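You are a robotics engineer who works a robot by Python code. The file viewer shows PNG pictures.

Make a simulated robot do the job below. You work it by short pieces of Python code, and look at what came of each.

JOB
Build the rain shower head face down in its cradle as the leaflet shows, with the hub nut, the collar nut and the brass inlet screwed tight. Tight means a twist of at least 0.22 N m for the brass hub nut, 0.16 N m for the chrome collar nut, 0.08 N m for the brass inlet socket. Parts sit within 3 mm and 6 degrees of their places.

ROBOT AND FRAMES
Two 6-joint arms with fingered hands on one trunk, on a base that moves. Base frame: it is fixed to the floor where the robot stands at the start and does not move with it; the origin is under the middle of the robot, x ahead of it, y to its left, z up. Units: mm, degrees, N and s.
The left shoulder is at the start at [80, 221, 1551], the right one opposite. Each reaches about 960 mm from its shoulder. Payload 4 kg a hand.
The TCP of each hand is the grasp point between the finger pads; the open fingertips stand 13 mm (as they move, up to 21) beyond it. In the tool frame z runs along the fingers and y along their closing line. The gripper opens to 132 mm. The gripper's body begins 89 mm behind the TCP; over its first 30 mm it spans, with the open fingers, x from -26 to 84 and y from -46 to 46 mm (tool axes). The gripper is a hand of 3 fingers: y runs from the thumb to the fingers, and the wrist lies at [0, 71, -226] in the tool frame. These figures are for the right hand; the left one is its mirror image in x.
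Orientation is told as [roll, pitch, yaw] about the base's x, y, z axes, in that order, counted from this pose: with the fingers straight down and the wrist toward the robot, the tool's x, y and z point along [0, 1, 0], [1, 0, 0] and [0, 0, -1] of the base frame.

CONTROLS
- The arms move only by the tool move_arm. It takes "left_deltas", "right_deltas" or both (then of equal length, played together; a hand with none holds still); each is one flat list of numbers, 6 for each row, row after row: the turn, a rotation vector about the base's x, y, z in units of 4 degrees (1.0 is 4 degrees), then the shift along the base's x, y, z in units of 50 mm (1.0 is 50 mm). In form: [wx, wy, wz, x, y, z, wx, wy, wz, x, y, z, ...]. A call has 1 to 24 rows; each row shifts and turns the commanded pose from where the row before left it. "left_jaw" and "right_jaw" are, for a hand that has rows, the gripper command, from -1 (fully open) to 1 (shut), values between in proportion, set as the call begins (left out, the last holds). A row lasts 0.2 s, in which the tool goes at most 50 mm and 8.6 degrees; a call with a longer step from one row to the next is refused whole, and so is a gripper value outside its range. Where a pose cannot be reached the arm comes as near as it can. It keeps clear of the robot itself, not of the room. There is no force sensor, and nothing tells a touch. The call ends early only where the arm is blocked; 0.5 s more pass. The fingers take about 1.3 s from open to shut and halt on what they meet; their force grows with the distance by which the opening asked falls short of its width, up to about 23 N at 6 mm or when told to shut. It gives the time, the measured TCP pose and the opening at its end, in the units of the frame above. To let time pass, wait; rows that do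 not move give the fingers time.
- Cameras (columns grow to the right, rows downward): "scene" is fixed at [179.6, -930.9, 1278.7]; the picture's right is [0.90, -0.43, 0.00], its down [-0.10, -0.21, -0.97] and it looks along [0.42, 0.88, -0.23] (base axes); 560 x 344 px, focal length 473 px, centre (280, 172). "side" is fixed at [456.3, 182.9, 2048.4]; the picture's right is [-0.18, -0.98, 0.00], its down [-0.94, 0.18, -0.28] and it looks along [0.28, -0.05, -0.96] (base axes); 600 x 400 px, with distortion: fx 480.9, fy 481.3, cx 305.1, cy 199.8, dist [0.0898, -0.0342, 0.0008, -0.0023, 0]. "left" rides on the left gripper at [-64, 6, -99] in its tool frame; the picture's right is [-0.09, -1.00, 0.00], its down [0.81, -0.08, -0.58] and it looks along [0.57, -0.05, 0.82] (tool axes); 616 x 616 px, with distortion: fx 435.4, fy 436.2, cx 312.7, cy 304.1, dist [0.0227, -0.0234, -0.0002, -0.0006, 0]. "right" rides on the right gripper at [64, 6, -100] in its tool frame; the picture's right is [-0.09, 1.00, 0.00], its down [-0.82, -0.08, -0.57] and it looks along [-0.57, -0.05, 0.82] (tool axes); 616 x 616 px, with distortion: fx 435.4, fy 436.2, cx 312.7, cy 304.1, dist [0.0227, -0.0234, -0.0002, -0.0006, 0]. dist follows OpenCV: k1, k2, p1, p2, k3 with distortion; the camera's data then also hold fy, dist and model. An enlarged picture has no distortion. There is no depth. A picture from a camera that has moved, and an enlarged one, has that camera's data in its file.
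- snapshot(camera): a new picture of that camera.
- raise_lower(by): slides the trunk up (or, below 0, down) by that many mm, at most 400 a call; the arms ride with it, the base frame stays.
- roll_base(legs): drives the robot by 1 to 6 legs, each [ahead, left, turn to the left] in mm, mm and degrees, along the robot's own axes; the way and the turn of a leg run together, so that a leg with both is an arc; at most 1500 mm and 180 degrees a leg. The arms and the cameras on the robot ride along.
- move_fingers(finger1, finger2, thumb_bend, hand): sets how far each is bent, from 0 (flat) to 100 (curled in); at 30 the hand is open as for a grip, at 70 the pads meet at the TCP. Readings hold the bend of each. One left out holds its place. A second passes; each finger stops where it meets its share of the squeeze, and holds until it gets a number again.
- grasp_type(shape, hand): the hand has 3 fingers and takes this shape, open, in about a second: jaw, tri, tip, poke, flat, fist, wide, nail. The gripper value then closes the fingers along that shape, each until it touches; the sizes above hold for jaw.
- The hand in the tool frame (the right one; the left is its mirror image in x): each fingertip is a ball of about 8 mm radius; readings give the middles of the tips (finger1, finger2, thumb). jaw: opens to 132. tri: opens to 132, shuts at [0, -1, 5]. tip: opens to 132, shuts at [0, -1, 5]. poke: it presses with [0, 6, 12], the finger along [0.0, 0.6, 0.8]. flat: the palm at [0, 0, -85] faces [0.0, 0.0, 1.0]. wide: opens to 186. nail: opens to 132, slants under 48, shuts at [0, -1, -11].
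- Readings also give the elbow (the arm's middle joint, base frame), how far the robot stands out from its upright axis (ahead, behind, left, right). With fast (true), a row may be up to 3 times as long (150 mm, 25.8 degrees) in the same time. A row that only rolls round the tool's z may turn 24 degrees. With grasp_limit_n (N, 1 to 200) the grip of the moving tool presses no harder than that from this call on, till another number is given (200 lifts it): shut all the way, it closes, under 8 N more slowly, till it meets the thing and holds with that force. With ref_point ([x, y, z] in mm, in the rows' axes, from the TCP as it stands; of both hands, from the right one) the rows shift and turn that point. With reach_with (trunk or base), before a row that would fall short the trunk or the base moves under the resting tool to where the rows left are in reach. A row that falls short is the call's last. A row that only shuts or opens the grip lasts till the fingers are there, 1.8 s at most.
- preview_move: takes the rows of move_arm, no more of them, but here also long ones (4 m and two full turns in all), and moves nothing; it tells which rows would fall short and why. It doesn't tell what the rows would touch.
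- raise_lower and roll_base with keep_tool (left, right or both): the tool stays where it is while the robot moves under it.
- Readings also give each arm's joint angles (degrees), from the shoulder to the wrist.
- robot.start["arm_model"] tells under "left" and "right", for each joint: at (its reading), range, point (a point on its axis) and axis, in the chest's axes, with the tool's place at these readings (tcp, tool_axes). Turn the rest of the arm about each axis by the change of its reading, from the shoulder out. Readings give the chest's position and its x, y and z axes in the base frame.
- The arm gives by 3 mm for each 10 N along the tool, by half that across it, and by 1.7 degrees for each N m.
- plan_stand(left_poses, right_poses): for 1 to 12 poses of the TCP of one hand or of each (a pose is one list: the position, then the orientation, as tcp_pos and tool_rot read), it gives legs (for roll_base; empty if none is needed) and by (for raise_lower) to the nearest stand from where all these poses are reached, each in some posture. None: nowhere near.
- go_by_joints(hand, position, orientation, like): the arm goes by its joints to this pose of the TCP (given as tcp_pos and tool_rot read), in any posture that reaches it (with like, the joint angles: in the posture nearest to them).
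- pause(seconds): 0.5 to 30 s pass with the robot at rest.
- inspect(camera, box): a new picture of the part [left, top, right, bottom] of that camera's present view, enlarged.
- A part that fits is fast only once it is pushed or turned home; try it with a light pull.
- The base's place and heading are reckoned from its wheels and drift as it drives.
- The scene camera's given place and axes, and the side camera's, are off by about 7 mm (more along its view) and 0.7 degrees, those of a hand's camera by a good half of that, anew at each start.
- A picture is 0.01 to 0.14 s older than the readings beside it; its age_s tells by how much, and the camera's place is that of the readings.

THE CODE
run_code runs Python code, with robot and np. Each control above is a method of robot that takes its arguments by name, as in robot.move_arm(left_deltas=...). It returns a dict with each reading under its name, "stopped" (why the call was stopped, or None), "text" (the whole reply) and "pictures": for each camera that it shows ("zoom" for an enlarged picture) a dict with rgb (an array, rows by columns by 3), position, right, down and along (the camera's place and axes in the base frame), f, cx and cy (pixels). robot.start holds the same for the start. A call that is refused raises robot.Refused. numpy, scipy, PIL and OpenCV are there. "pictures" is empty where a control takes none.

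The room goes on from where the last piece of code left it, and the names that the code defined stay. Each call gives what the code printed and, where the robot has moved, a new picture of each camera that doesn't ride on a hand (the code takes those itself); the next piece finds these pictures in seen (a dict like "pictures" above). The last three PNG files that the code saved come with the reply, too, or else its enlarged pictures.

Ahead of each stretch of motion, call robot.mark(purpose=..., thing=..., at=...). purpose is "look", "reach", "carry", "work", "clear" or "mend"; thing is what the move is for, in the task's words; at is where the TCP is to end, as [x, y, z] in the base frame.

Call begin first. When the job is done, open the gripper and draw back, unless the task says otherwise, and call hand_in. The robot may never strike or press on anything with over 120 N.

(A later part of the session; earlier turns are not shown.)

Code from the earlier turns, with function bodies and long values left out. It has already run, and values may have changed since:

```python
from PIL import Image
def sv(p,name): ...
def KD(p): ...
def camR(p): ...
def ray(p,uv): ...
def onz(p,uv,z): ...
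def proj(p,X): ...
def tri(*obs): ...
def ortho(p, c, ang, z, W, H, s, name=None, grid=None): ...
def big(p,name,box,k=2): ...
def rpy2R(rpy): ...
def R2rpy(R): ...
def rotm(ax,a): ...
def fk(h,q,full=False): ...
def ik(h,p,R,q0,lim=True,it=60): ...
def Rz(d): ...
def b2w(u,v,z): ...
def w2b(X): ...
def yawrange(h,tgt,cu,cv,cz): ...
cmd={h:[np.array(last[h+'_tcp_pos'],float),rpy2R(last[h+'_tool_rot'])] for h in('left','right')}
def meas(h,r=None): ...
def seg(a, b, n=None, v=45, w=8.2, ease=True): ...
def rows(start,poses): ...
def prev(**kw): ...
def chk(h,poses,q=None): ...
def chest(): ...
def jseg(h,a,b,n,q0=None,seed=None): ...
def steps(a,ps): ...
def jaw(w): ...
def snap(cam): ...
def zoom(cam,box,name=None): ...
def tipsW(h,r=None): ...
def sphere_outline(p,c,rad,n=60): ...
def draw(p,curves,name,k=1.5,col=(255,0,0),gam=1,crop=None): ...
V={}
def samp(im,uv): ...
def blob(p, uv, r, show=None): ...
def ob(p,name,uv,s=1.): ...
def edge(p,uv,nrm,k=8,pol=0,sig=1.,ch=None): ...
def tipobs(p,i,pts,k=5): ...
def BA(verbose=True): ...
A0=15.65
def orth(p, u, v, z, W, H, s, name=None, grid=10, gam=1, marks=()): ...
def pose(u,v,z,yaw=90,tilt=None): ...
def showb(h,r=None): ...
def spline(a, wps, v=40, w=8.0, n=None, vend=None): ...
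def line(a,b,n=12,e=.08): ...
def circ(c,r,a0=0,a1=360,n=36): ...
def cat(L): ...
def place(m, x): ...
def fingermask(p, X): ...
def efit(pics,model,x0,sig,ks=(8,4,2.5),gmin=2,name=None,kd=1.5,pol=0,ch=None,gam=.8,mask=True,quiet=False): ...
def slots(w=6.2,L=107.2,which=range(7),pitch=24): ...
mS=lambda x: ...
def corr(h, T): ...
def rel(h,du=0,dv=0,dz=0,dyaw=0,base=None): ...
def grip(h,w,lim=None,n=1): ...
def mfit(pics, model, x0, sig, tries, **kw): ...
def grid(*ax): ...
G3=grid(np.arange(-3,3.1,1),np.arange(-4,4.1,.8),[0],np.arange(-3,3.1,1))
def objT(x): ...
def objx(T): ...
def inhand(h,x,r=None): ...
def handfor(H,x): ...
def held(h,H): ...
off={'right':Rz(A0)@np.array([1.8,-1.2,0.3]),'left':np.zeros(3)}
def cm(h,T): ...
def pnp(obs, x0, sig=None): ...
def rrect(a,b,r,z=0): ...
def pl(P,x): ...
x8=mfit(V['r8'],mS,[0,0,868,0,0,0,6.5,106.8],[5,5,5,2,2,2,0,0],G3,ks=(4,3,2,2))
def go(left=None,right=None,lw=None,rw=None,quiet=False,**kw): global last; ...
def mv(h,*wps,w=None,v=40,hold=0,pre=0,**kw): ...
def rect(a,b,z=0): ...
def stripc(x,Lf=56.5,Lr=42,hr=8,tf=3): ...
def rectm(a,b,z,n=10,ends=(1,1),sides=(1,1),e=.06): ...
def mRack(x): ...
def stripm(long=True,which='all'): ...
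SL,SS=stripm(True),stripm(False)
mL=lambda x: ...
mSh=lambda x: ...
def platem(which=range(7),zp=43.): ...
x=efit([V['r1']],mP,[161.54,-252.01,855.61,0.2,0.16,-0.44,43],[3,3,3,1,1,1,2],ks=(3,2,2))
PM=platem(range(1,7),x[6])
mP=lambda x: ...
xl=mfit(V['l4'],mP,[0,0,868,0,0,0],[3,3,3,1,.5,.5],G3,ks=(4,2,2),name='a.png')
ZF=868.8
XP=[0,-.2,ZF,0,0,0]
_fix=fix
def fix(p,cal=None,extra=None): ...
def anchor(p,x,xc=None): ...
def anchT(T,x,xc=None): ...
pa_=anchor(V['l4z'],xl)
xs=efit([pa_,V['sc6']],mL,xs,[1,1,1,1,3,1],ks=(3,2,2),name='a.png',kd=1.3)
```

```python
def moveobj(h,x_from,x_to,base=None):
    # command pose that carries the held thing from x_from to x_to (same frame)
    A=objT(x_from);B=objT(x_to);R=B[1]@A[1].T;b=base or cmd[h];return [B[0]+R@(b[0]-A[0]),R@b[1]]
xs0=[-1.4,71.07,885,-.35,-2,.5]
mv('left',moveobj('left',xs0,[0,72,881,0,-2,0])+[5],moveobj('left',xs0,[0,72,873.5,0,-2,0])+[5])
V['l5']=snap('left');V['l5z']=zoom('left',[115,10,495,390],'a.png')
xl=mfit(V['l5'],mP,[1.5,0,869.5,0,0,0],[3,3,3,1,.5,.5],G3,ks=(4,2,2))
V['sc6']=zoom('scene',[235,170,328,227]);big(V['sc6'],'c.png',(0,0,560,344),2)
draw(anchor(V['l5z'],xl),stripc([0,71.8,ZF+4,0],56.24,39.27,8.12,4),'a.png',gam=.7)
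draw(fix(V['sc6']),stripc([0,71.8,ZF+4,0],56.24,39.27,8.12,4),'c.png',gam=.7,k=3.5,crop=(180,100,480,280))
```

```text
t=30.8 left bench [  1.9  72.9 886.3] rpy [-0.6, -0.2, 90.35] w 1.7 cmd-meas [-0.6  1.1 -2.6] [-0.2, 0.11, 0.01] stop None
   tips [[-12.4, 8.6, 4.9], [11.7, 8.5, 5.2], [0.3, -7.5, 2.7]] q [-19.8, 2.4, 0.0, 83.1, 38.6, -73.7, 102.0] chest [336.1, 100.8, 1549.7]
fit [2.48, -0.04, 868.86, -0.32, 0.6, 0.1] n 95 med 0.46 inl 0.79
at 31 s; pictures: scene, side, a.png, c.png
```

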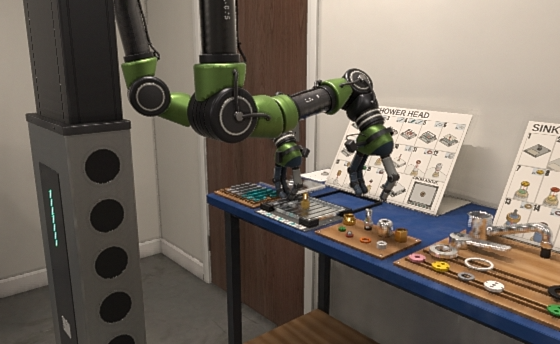

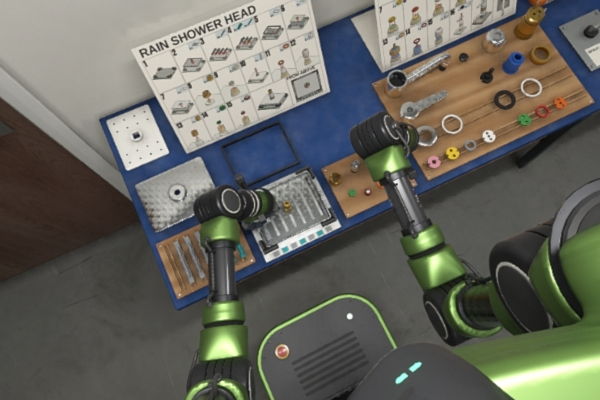

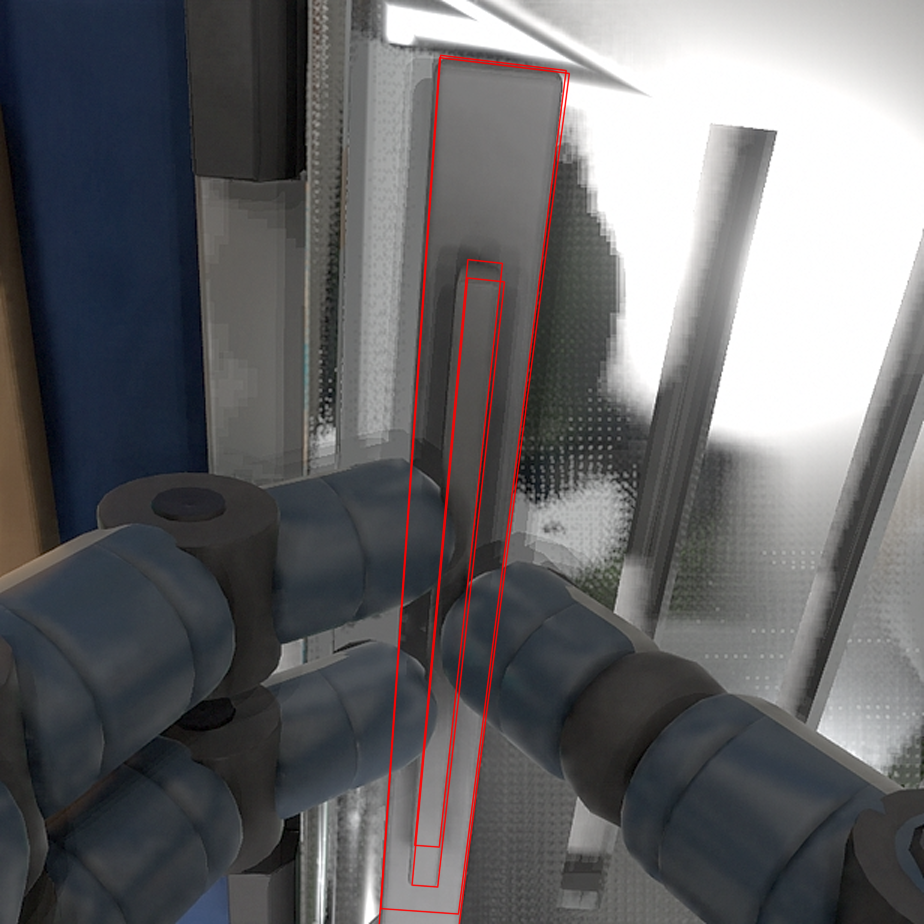

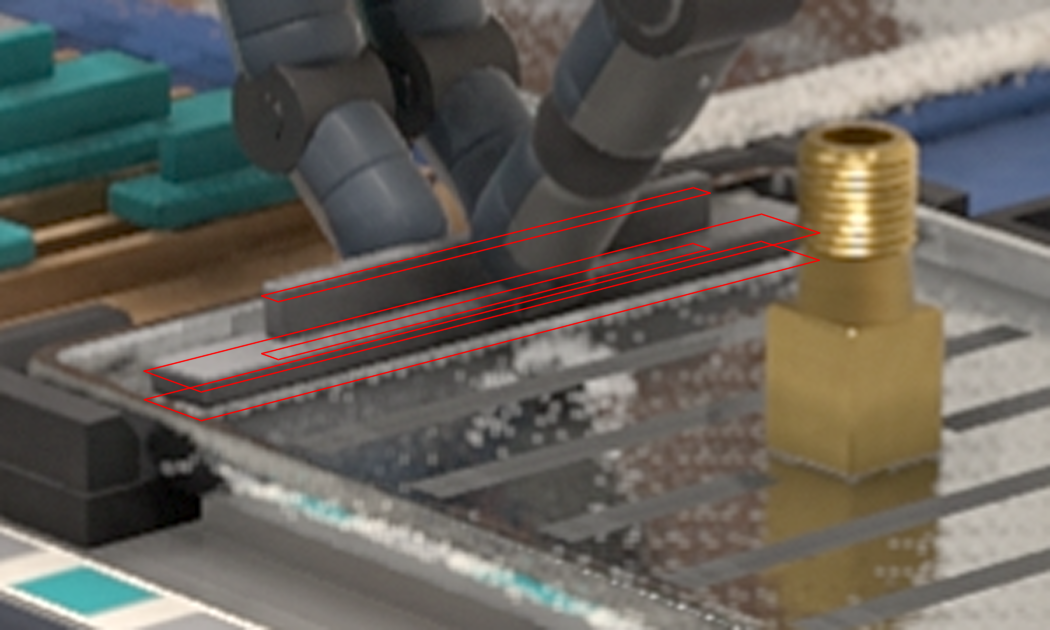

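```python
robot.mark(purpose='clear',thing='grey nozzle strip',at=list(b2w(0,80,910)))
grip('left',9,n=2)
V['sc7']=zoom('scene',[235,170,328,227])
robot.mark(purpose='reach',thing='grey nozzle strip',at=list(b2w(11,283,882)))
mv('left',rel('left',dz=14)+[14],cm('left',pose(3,90,912,90)),cm('left',pose(11,270,910,90)),cm('left',pose(11,282.6,897,90))+[20],v=45,w=12.5)
V['l6']=snap('left')
def rackm(idx):
    S=[]
    for i in idx:
        if i<6: S.append((SL[0]+[0,(3-i)*27.2,0],SL[1]))
        else: S.append((SS[0]+[32.3 if i==6 else -32.3,-3*27.2,0],SS[1]))
    return cat(S)
RM=rackm([1,2,3,4]);xr=mfit(V['l6'],lambda x:place(RM,x),[-11,228,870.5,0],[4,4,4,1],G3,ks=(4,2,2),name='a.png')
V['sc8']=zoom('scene',[235,170,328,227])
draw(fix(V['sc8']),stripc([0,71.8,ZF+4,0],56.24,39.27,8.12,4),'c.png',gam=.7,k=3.5,crop=(180,100,480,280))
V['sd4']=zoom('side',[232,160,347,268]);draw(fix(V['sd4']),stripc([0,71.8,ZF+4,0],56.24,39.27,8.12,4)[::2],'b.png',k=2.4,crop=(80,0,520,396))
```

```text
t=32.4 left bench [  0.9  73.3 886.9] rpy [-0.6, -0.2, 90.35] w 8.5 cmd-meas [ 0.4  0.7 -3.2] [-0.2, 0.11, 0.01] stop None
   tips [[-12.5, 11.2, 4.9], [11.8, 10.7, 4.9], [-0.3, -11.8, 4.1]] q [-19.9, 2.4, 0.0, 83.1, 38.6, -73.6, 102.1] chest [336.0, 100.7, 1549.7]
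t=34.5 left bench [ 10.9 283.9 897.7] rpy [0.0, -0.1, 89.75] w 13.9 cmd-meas [ 0.1 -0.3 -2.5] [-0.1, 0.0, 0.25] stop None
   tips [[-11.6, 13.2, 4.6], [12.4, 14.4, 5.3], [-0.1, -14.9, 3.2]] q [11.5, 2.0, 0.0, 85.7, 39.1, -96.1, 79.0] chest [336.0, 101.3, 1549.7]
fit [-11.36, 227.69, 870.59, 0.04] n 186 med 0.25 inl 0.89
at 35 s; pictures: scene, side, a.png, c.png, b.png
```

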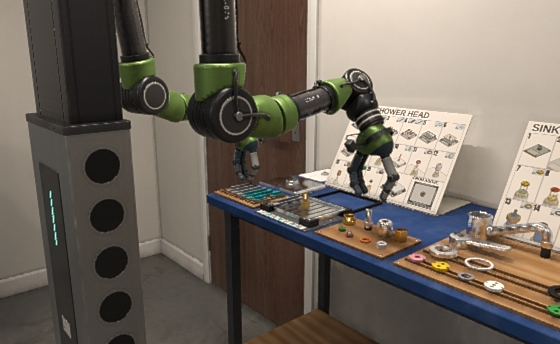

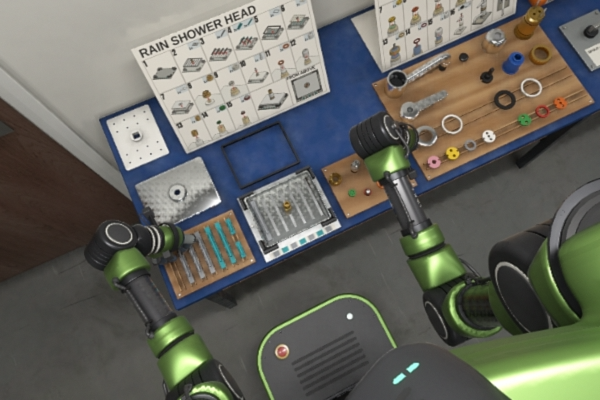

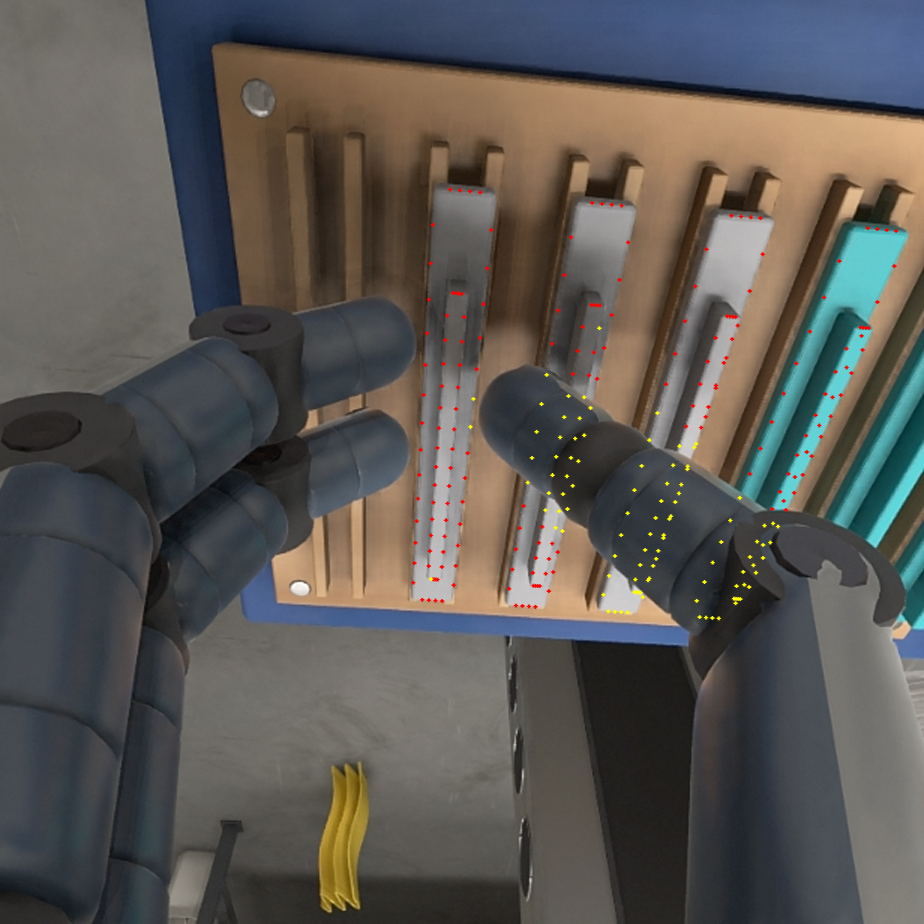

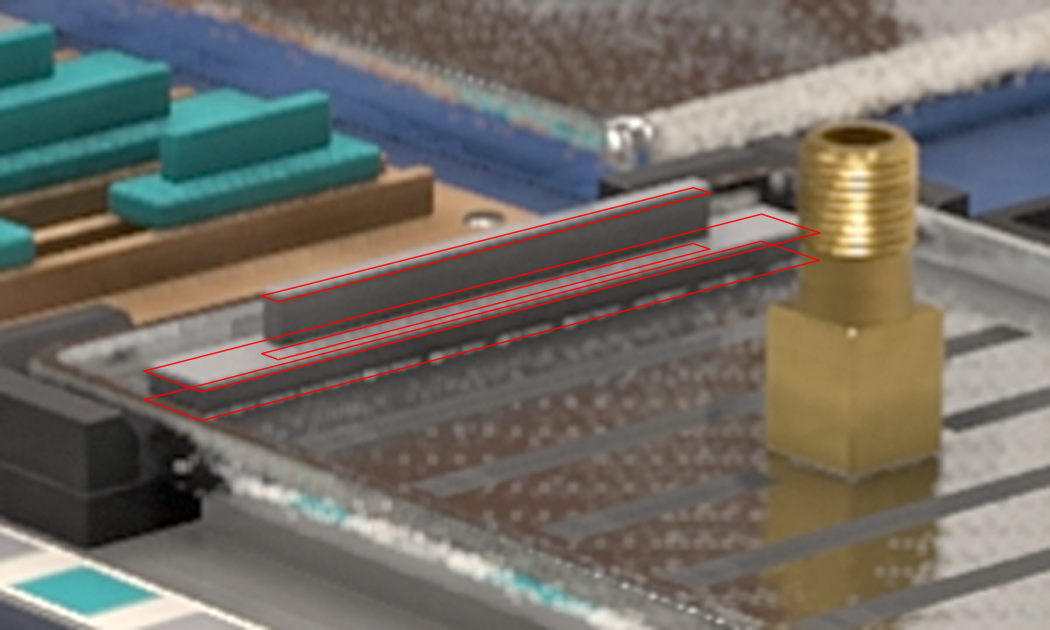

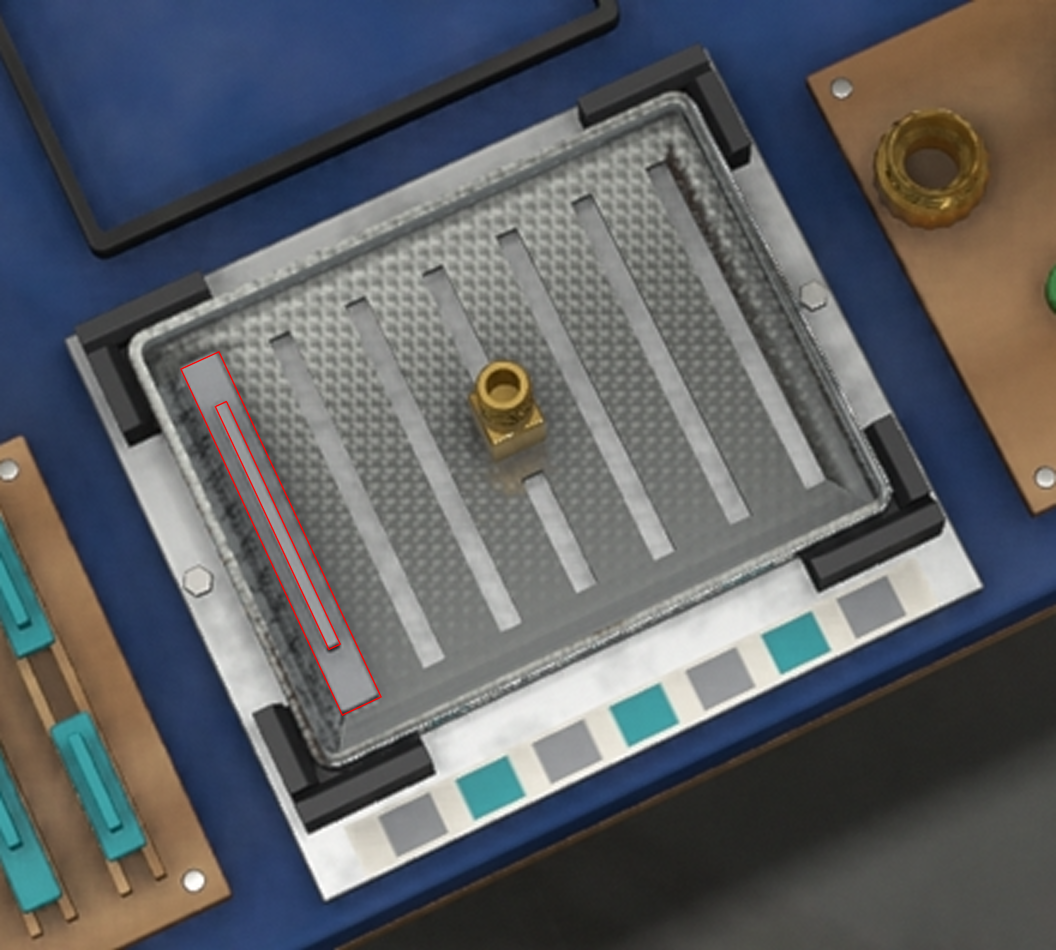

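```python
def pick_strip(xr,i,du,yaw=90,lim=10):
    c=objT(xr);loc=np.array([du+(0 if i<6 else (32.3 if i==6 else -32.3)),(3-min(i,6))*27.2,0]);b=w2b(c[0]+c[1]@loc)
    mv('left',corr('left',pose(b[0],b[1]+.2*np.sign(yaw),b[2]+11.6,yaw+xr[3]))+[12],quiet=True)
    grip('left',0,lim=lim)
def meas_strip(x0,long=True,name='a.png',sig=(2,2,.5,1,3,.5),pics=None):
    p=zoom('left',[95,0,515,420]);m=mL if long else mSh
    x=mfit(p,m,x0,sig,grid(np.arange(-2,2.1,.7),np.arange(-2,2.1,.5),[0],[-1,0,1]),ks=(4,3,2),name=name);return x,p
pick_strip(xr,1,22)
V['l7']=snap('left');RM=rackm([2,3,4]);xr2=mfit(V['l7'],lambda x:place(RM,x),xr,[4,4,4,1],G3,ks=(4,2,2))
xs,V['l7z']=meas_strip([xr2[0],xr2[1]+54.4,xr2[2]+.8,0,0,0],sig=(2,2,.1,1,3,.1));H=inhand('left',xs);print(H[0])
```

```text
t=37.0 left bench [  9.9 282.5 881.8] rpy [0.3, -0.1, 90.35] w 0.3 cmd-meas [ 0.7 -0.4 -2.1] [-0.2, -0.3, -0.06] stop None
   tips [[-12.2, 9.1, 5.1], [12.9, 8.6, 6.2], [0.9, -8.3, 3.5]] q [11.2, 2.3, 0.0, 82.6, 38.9, -93.5, 78.0] chest [335.7, 101.0, 1551.2]
fit [-12.13, 226.82, 869.19, 0.07] n 101 med 0.7 inl 0.78
fit [-10.85, 281.71, 869.98, -0.05, -2.88, 0.01] n 45 med 0.26 inl 0.87
[20.7 -0.7 11.9]
at 37 s; pictures: scene, side, a.png
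```

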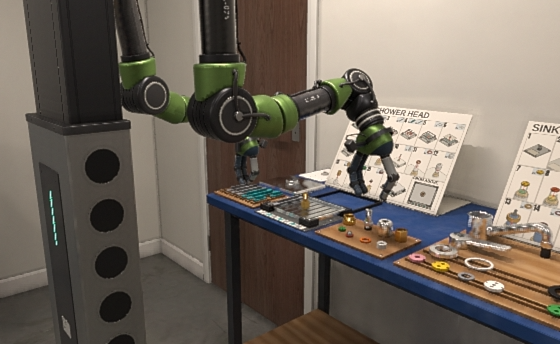

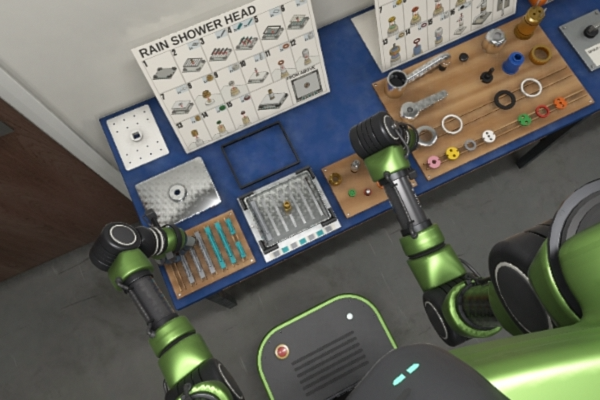

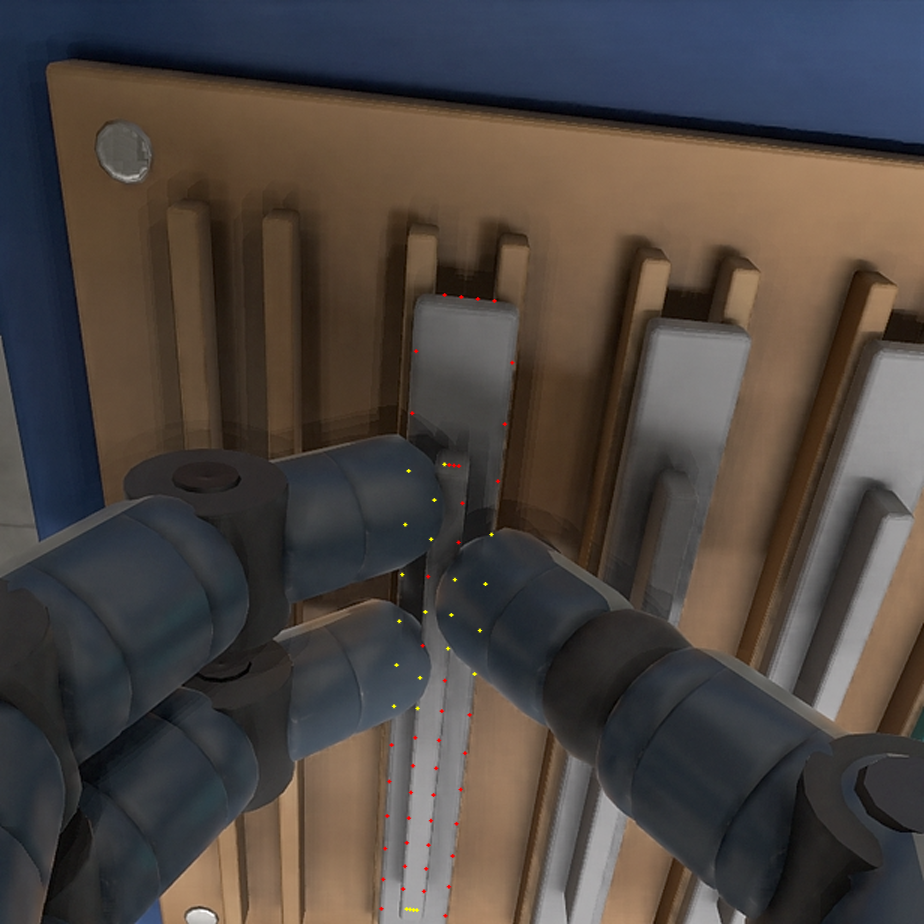

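```python
PLT={'left':[2.1,0.1,869.4,-.2,.4,0]}   # where the plate lies in each hand's readings
def inread(h,x): return objx(anchT(objT(x),XP,PLT[h]))
def carry_strip(H,u,v,zt,lift=True):
    T=cm('left',handfor(H,list(inread('left',[u,v,885.5,0,0,0])[:4])+[held('left',H)[4],0]));b=w2b(T[0]);a=w2b(cmd['left'][0]);dz=zt-a[2]
    robot.mark(purpose='carry',thing=thing,at=list(T[0]-[0,0,12.5]))
    mv('left',rel('left',dz=14)+[14],rel('left',dz=dz,dv=-min(40,dz))+[35],rel('left',dv=6,dz=zt-b[2],base=T),T+[16],v=45)
def hover(H,long=True,which=None,sc=[235,170,328,227]):
    p=snap('left');pz=zoom('left',[95,0,515,420]);ps=zoom('scene',sc)
    M=platem(which,43.05)
    xl=mfit(p,lambda x:place(M,x),PLT['left'],[3,3,3,1,.4,.4],G3,ks=(4,2,2))
    x0=objx(anchT(objT(held('left',H)),xl));print('pred',np.round(x0,2).tolist())
    q=anchor(pz,xl);xs=efit([q,ps],mL if long else mSh,x0,[.5,.5,.5,.3,1,.5],ks=(3,2,2))
    d=(56.24,39.27) if long else (21,14.7)
    i1=draw(q,stripc(xs,*d,8.12,4)[::2]+[pl(np.array(rect(53.4,3.25))+[0,v,0],XP) for v in(48,24,-24,-48,-72)]+[pl(circ((0,0,43),7)[0],XP)],None,k=1.4,gam=.7)
    i2=draw(fix(ps),stripc(xs,*d,8.12,4),None,k=2,gam=.7)
    Image.fromarray(i1).save('a.png');Image.fromarray(i2).save('b.png')
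    return xl,x0,xs
thing='grey nozzle strip';off['left']=Rz(A0)@np.array([0.2,.8,-2.])
carry_strip(H,0,23.8,914)
xl,x0,xs=hover(H,which=[1,3,4,5,6],sc=[250,175,343,232])
```

```text
t=39.4 left bench [ 22.   24.2 899.4] rpy [0.3, -0.3, 90.35] w 0.0 cmd-meas [ 1.1  1.2 -3.3] [-0.2, -0.02, -0.15] stop None
   tips [[-12.2, 9.1, 5.1], [11.9, 10.0, 5.4], [0.9, -8.3, 3.5]] q [-24.8, 8.7, 0.0, 77.6, 37.8, -71.8, 107.2] chest [336.8, 101.4, 1550.4]
fit [1.86, -0.22, 870.64, -0.28, 0.29, 0.1] n 95 med 0.46 inl 0.78
pred [-0.76, 23.62, 885.62, 0.23, -2.97, -0.1]
fit [-1.75, 23.43, 886.43, 0.17, -3.6, 0.46] n 110 med 0.61 inl 0.68
at 39 s; pictures: scene, side, a.png, b.png
```

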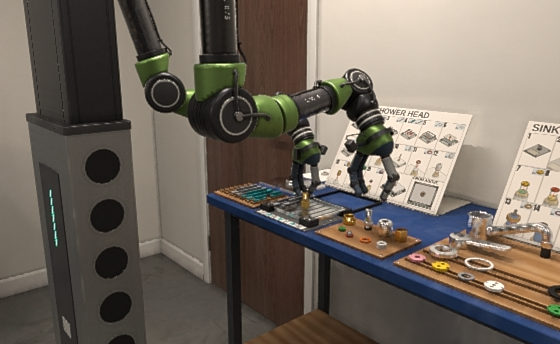

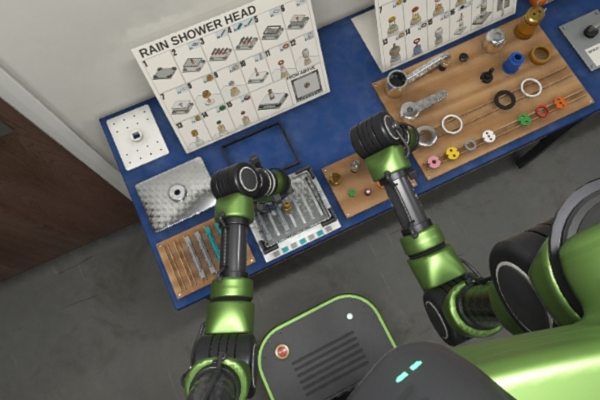

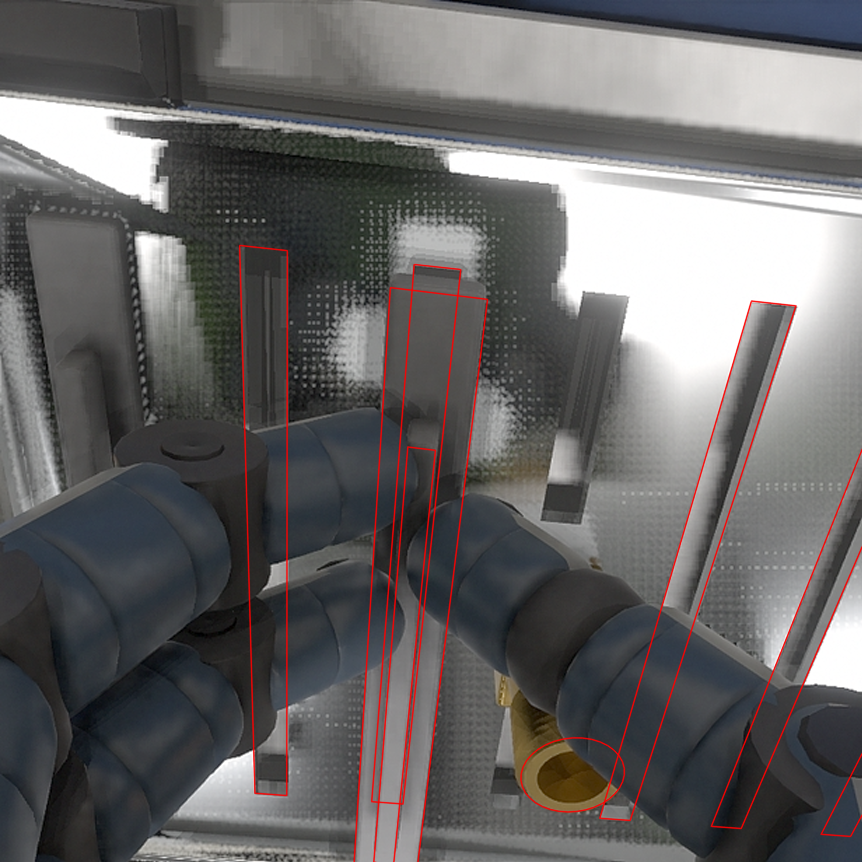

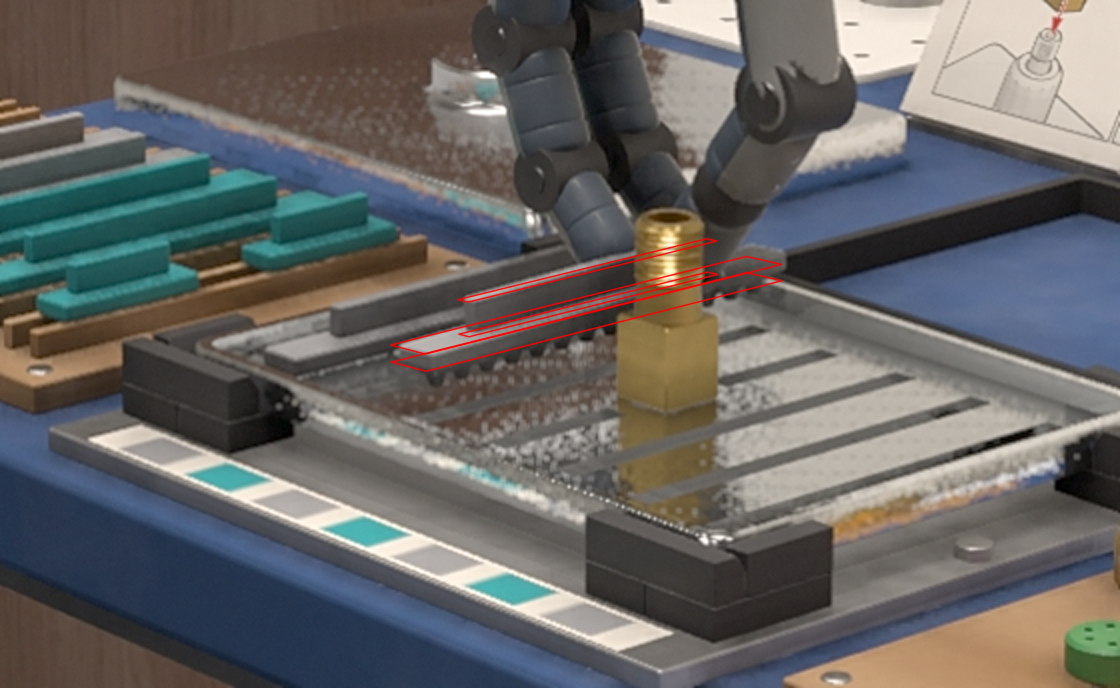

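```python
xs0=[-.5,23.6,886.3,.2,-3,-.4]
mv('left',moveobj('left',xs0,[0,23.9,881,0,-2,0])+[6],moveobj('left',xs0,[0,23.9,871.3,0,-1,0])+[5])
def check(vs,box=[250,175,343,232],crop=(100,90,440,260),k=3.4,name='c.png'):
    p=zoom('scene',box);cur=[]
    for a in vs: cur+=(stripc([0,a-.2,ZF+4,0],56.5,39.4,8.12,4) if not isinstance(a,tuple) else stripc([a[0],-.2,ZF+4,0],21,14.7,8.12,4))
    i1=draw(fix(p),cur,None,gam=.7,k=k,crop=crop);i2=draw(fix(p),[],None,gam=.7,k=k,crop=crop);Image.fromarray(np.vstack([i1,i2])).save(name);return p
p=check([72,24]);V['l8']=snap('left');sv(V['l8'],'a.png')
```

```text
t=40.6 left bench [ 22.5  22.6 885.9] rpy [0.7, -2.3, 89.85] w 0.5 cmd-meas [ 1.2  2.7 -4.9] [-0.2, -0.02, 0.14] stop None
   tips [[-12.2, 9.1, 5.1], [11.7, 7.7, 4.4], [0.9, -8.3, 3.5]] q [-25.6, 10.0, 0.0, 73.9, 36.4, -70.6, 106.7] chest [336.5, 100.9, 1549.6]
at 41 s; pictures: scene, side, c.png, a.png
```

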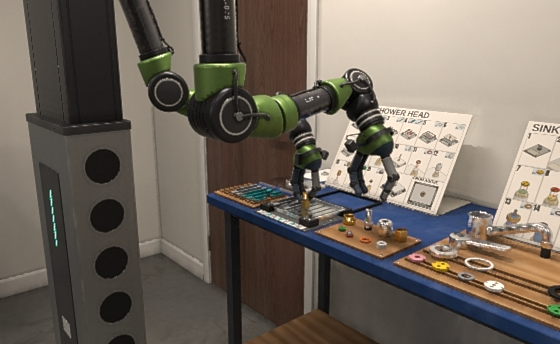

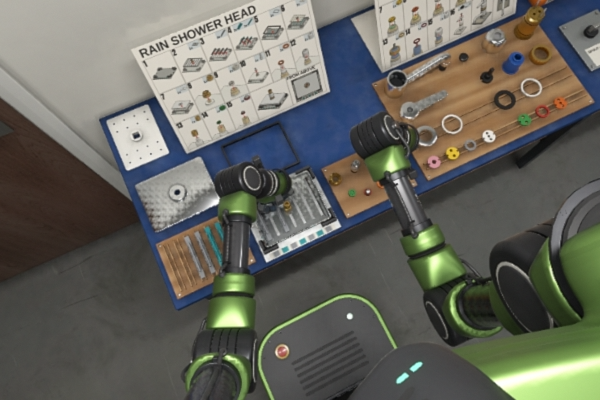

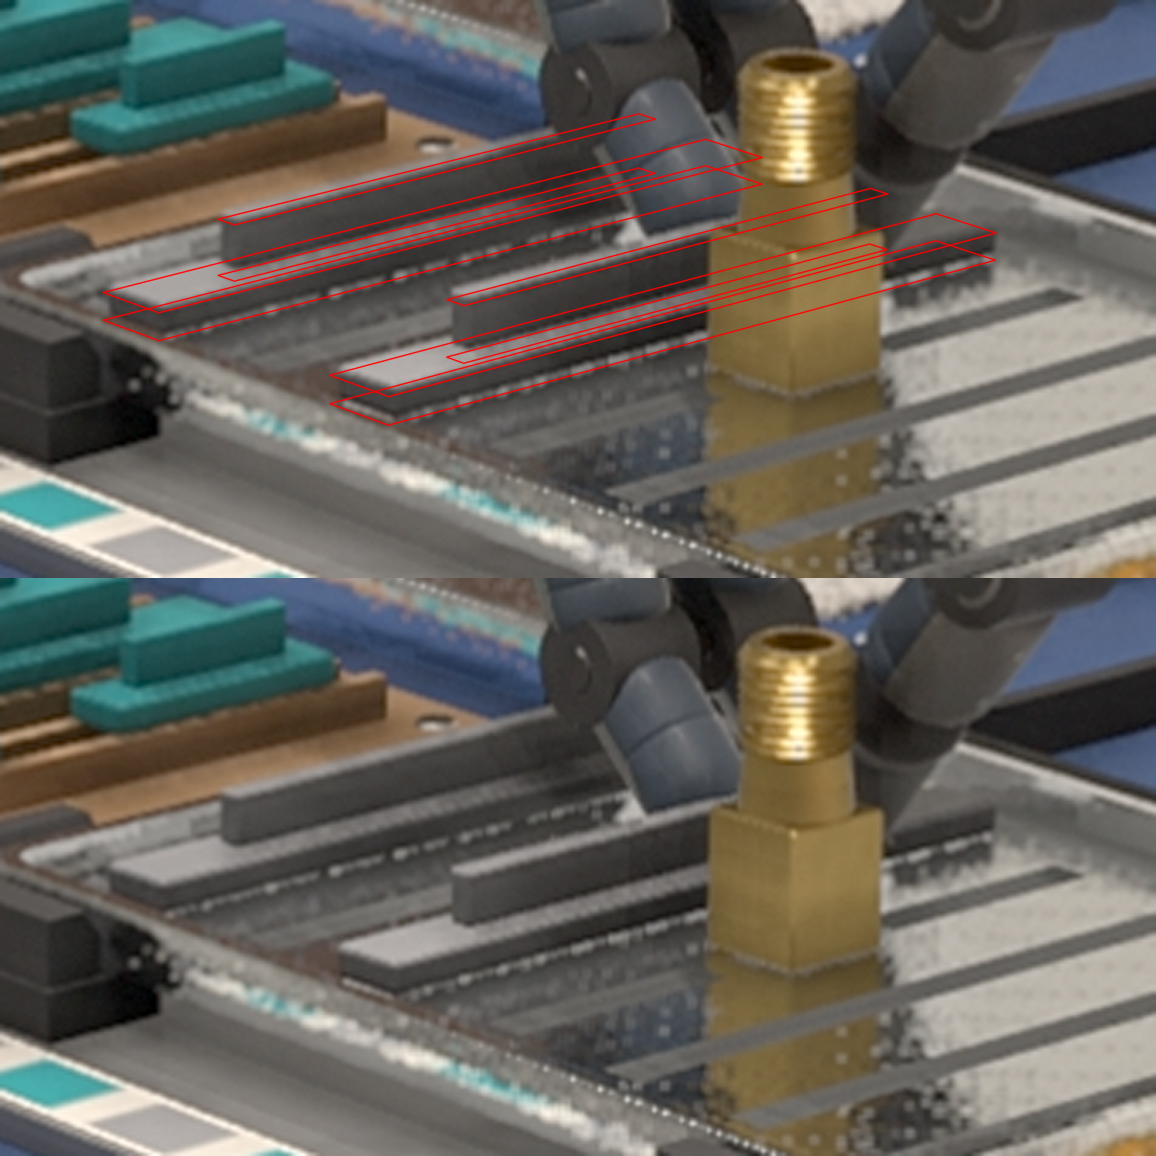

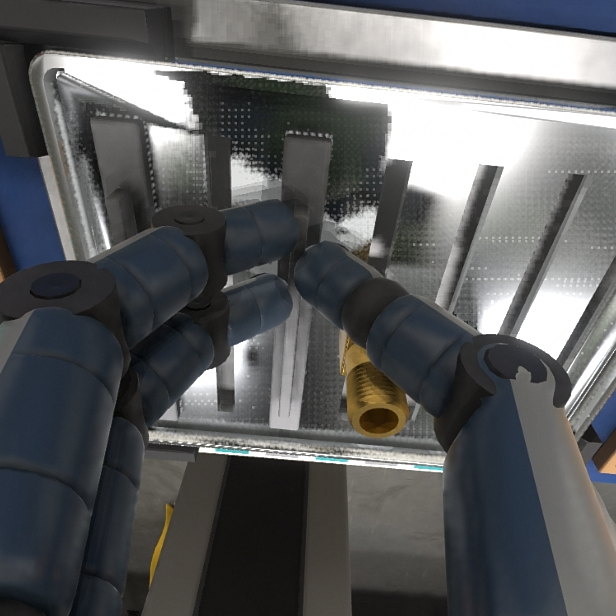

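```python
robot.mark(purpose='clear',thing=thing,at=list(b2w(22,30,915)))
grip('left',9,n=2)
robot.mark(purpose='reach',thing=thing,at=list(b2w(-11,255,882)))
mv('left',rel('left',dz=14)+[14],cm('left',pose(22,45,914,90)),cm('left',pose(-11,243,910,90)),cm('left',pose(-11,255.3,896,90))+[20],v=45,w=12.5)
V['l9']=snap('left');RM=rackm([2,3,4,5]);xr=mfit(V['l9'],lambda x:place(RM,x),[-11,228,870.5,0],[4,4,4,1],G3,ks=(4,2,2),name='a.png')
p=check([72,24])
```

```text
t=41.8 left bench [ 23.7  24.6 884.1] rpy [0.6, -2.3, 89.85] w 8.3 cmd-meas [ 0.1  0.8 -3.1] [-0.2, 0.08, 0.14] stop None
   tips [[-11.9, 11.1, 4.9], [11.8, 12.9, 4.8], [-0.2, -12.2, 3.9]] q [-25.6, 9.9, 0.0, 73.8, 36.4, -70.4, 106.5] chest [335.3, 100.9, 1550.8]
t=44.0 left bench [-12.2 255.3 896.6] rpy [0.1, -0.1, 89.75] w 13.1 cmd-meas [ 1.4  0.8 -2.6] [-0.1, -0.1, 0.25] stop None
   tips [[-12.0, 14.4, 5.0], [11.9, 13.3, 4.9], [-0.3, -15.1, 4.1]] q [8.0, -2.1, 0.0, 89.8, 39.5, -93.8, 81.8] chest [335.0, 101.4, 1550.8]
fit [-10.3, 228.21, 869.81, 0.17] n 201 med 0.52 inl 0.76
at 44 s; pictures: scene, side, a.png, c.png
```

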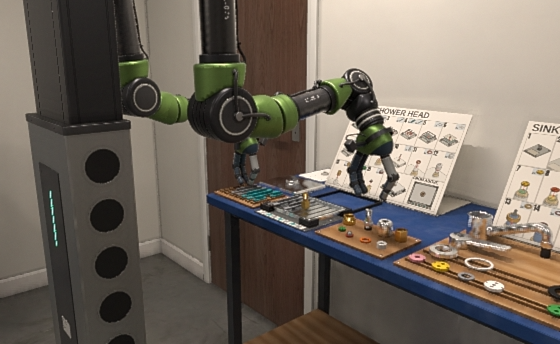

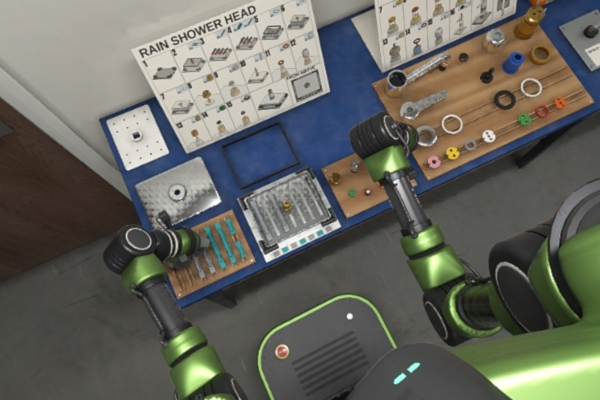

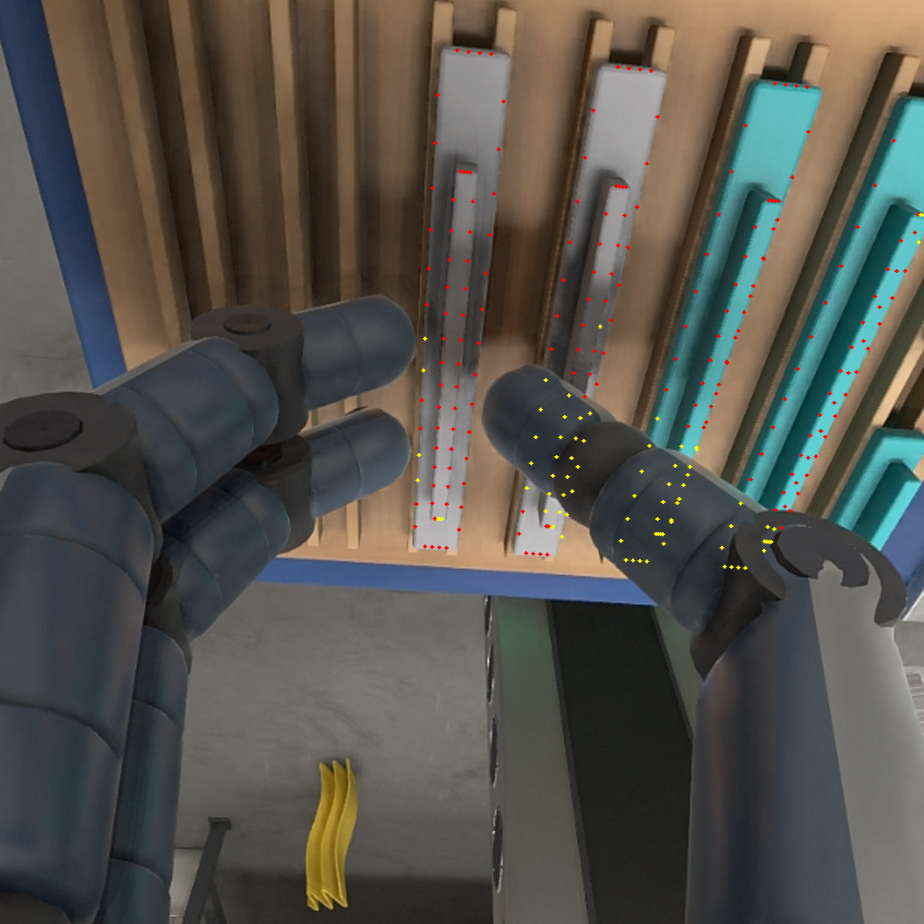

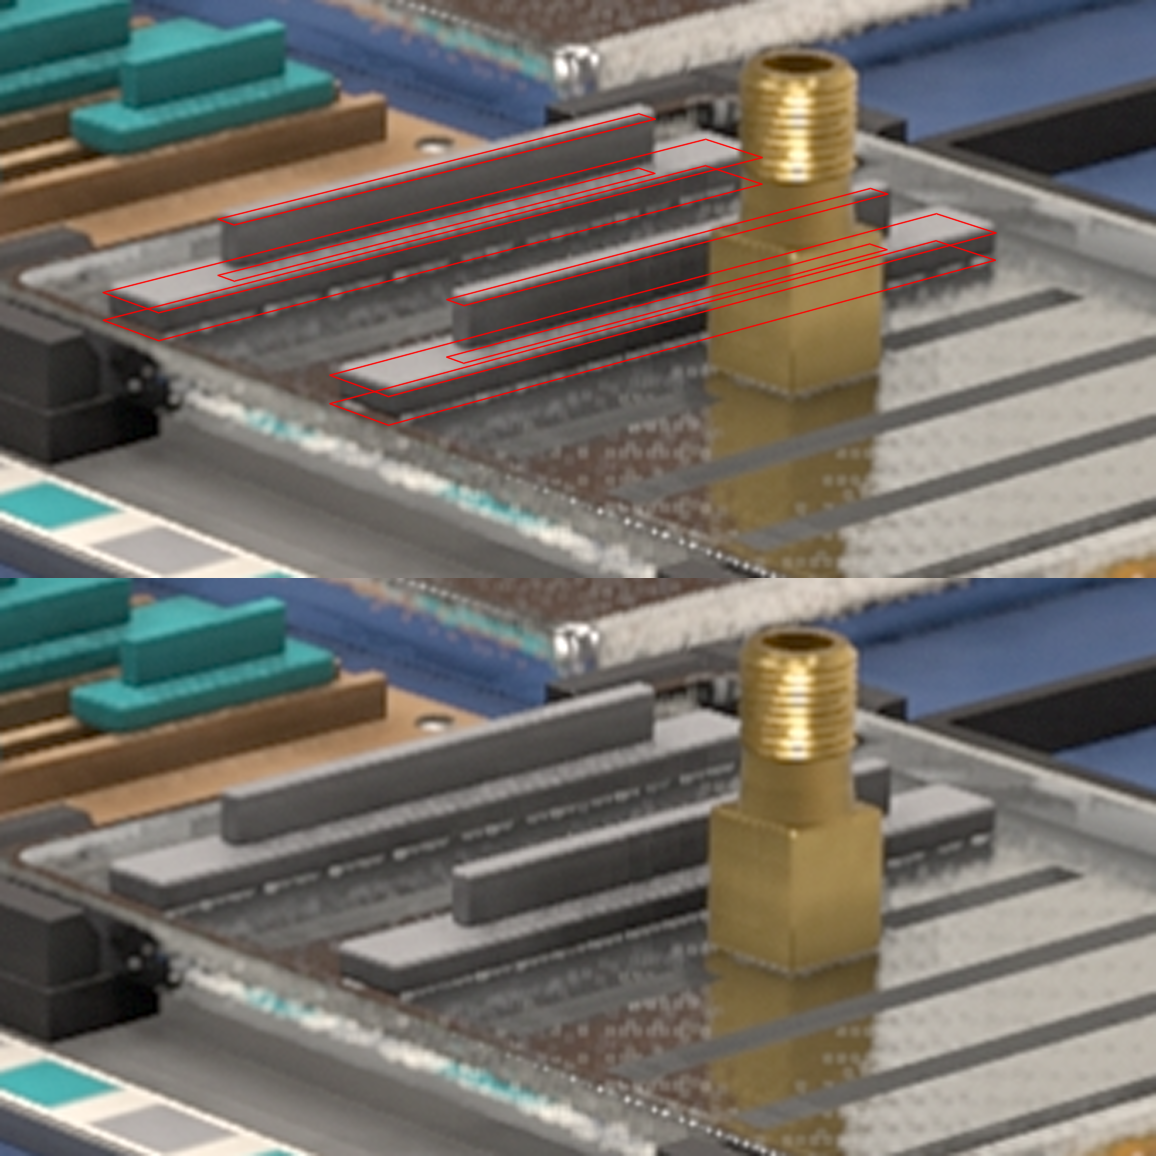

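```python
def after_pick(xr,i,rest,long=True):
    p=snap('left')
    if rest: M=rackm(rest);x2=mfit(p,lambda x:place(M,x),xr,[4,4,4,1],G3,ks=(4,2,2))
    else: x2=xr
    c=objT(x2);b=w2b(c[0]+c[1]@np.array([(0 if i<6 else (32.3 if i==6 else -32.3)),(3-min(i,6))*27.2,0]))
    xs,pz=meas_strip([b[0],b[1],b[2]+.8,x2[3],0,0],long,name='c.png',sig=(.6,2,.1,1,3,.1));H=inhand('left',xs);print('in hand',H[0]);return H
pick_strip(xr,2,0);H=after_pick(xr,2,[3,4,5])
def carry_strip(H,u,v,zt):
    T=cm('left',handfor(H,list(inread('left',[u,v,885.5,0,0,0])[:4])+[held('left',H)[4]*.6,0]));b=w2b(T[0]);a=w2b(cmd['left'][0]);dz=zt-a[2]
    robot.mark(purpose='carry',thing=thing,at=list(T[0]-[0,0,12.5]))
    mv('left',rel('left',dz=14)+[14],rel('left',dz=dz,dv=-min(60,1.5*dz))+[40],rel('left',dv=3,dz=zt-b[2],base=T),rel('left',dz=8,base=T)+[25],T+[14],v=45)
carry_strip(H,0,-72.2,944)
xl,x0,xs=hover(H,which=[1,3,4,5],sc=[268,180,361,237])
```

```text
t=46.1 left bench [ -9.3 256.4 881.8] rpy [0.1, 0.0, 90.45] w 3.1 cmd-meas [ 0.3 -0.  -3. ] [-0.1, -0.2, -0.03] stop None
   tips [[-12.7, 8.9, 5.0], [11.7, 8.3, 4.9], [0.7, -10.7, 4.7]] q [8.0, -1.4, 0.0, 86.5, 39.4, -91.4, 80.6] chest [335.8, 100.9, 1550.4]
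fit [-10.53, 226.68, 870.04, 0.03] n 111 med 0.74 inl 0.67
fit [-10.81, 254.39, 871.93, -0.1, -1.26, 0.01] n 62 med 0.5 inl 0.71
in hand [ 1.5 -2.   9.9]
t=49.6 left bench [  3.  -70.6 894.6] rpy [0.1, -0.8, 90.35] w 0.3 cmd-meas [ 0.5  1.3 -1.1] [-0.3, -0.02, 0.0] stop None
   tips [[-11.0, 7.4, 4.8], [11.7, 6.9, 5.0], [-0.2, -9.0, 3.9]] q [-36.7, 13.8, 0.0, 70.3, 34.8, -63.0, 116.2] chest [336.8, 100.6, 1550.2]
fit [2.04, -0.31, 871.07, -0.03, 0.35, 0.09] n 42 med 0.47 inl 0.95
pred [-0.48, -72.23, 882.88, -0.18, -0.82, -0.08]
fit [-0.22, -71.63, 883.5, -1.34, -1.38, -1.39] n 107 med 0.74 inl 0.64
at 50 s; pictures: scene, side, c.png, a.png, b.png
```

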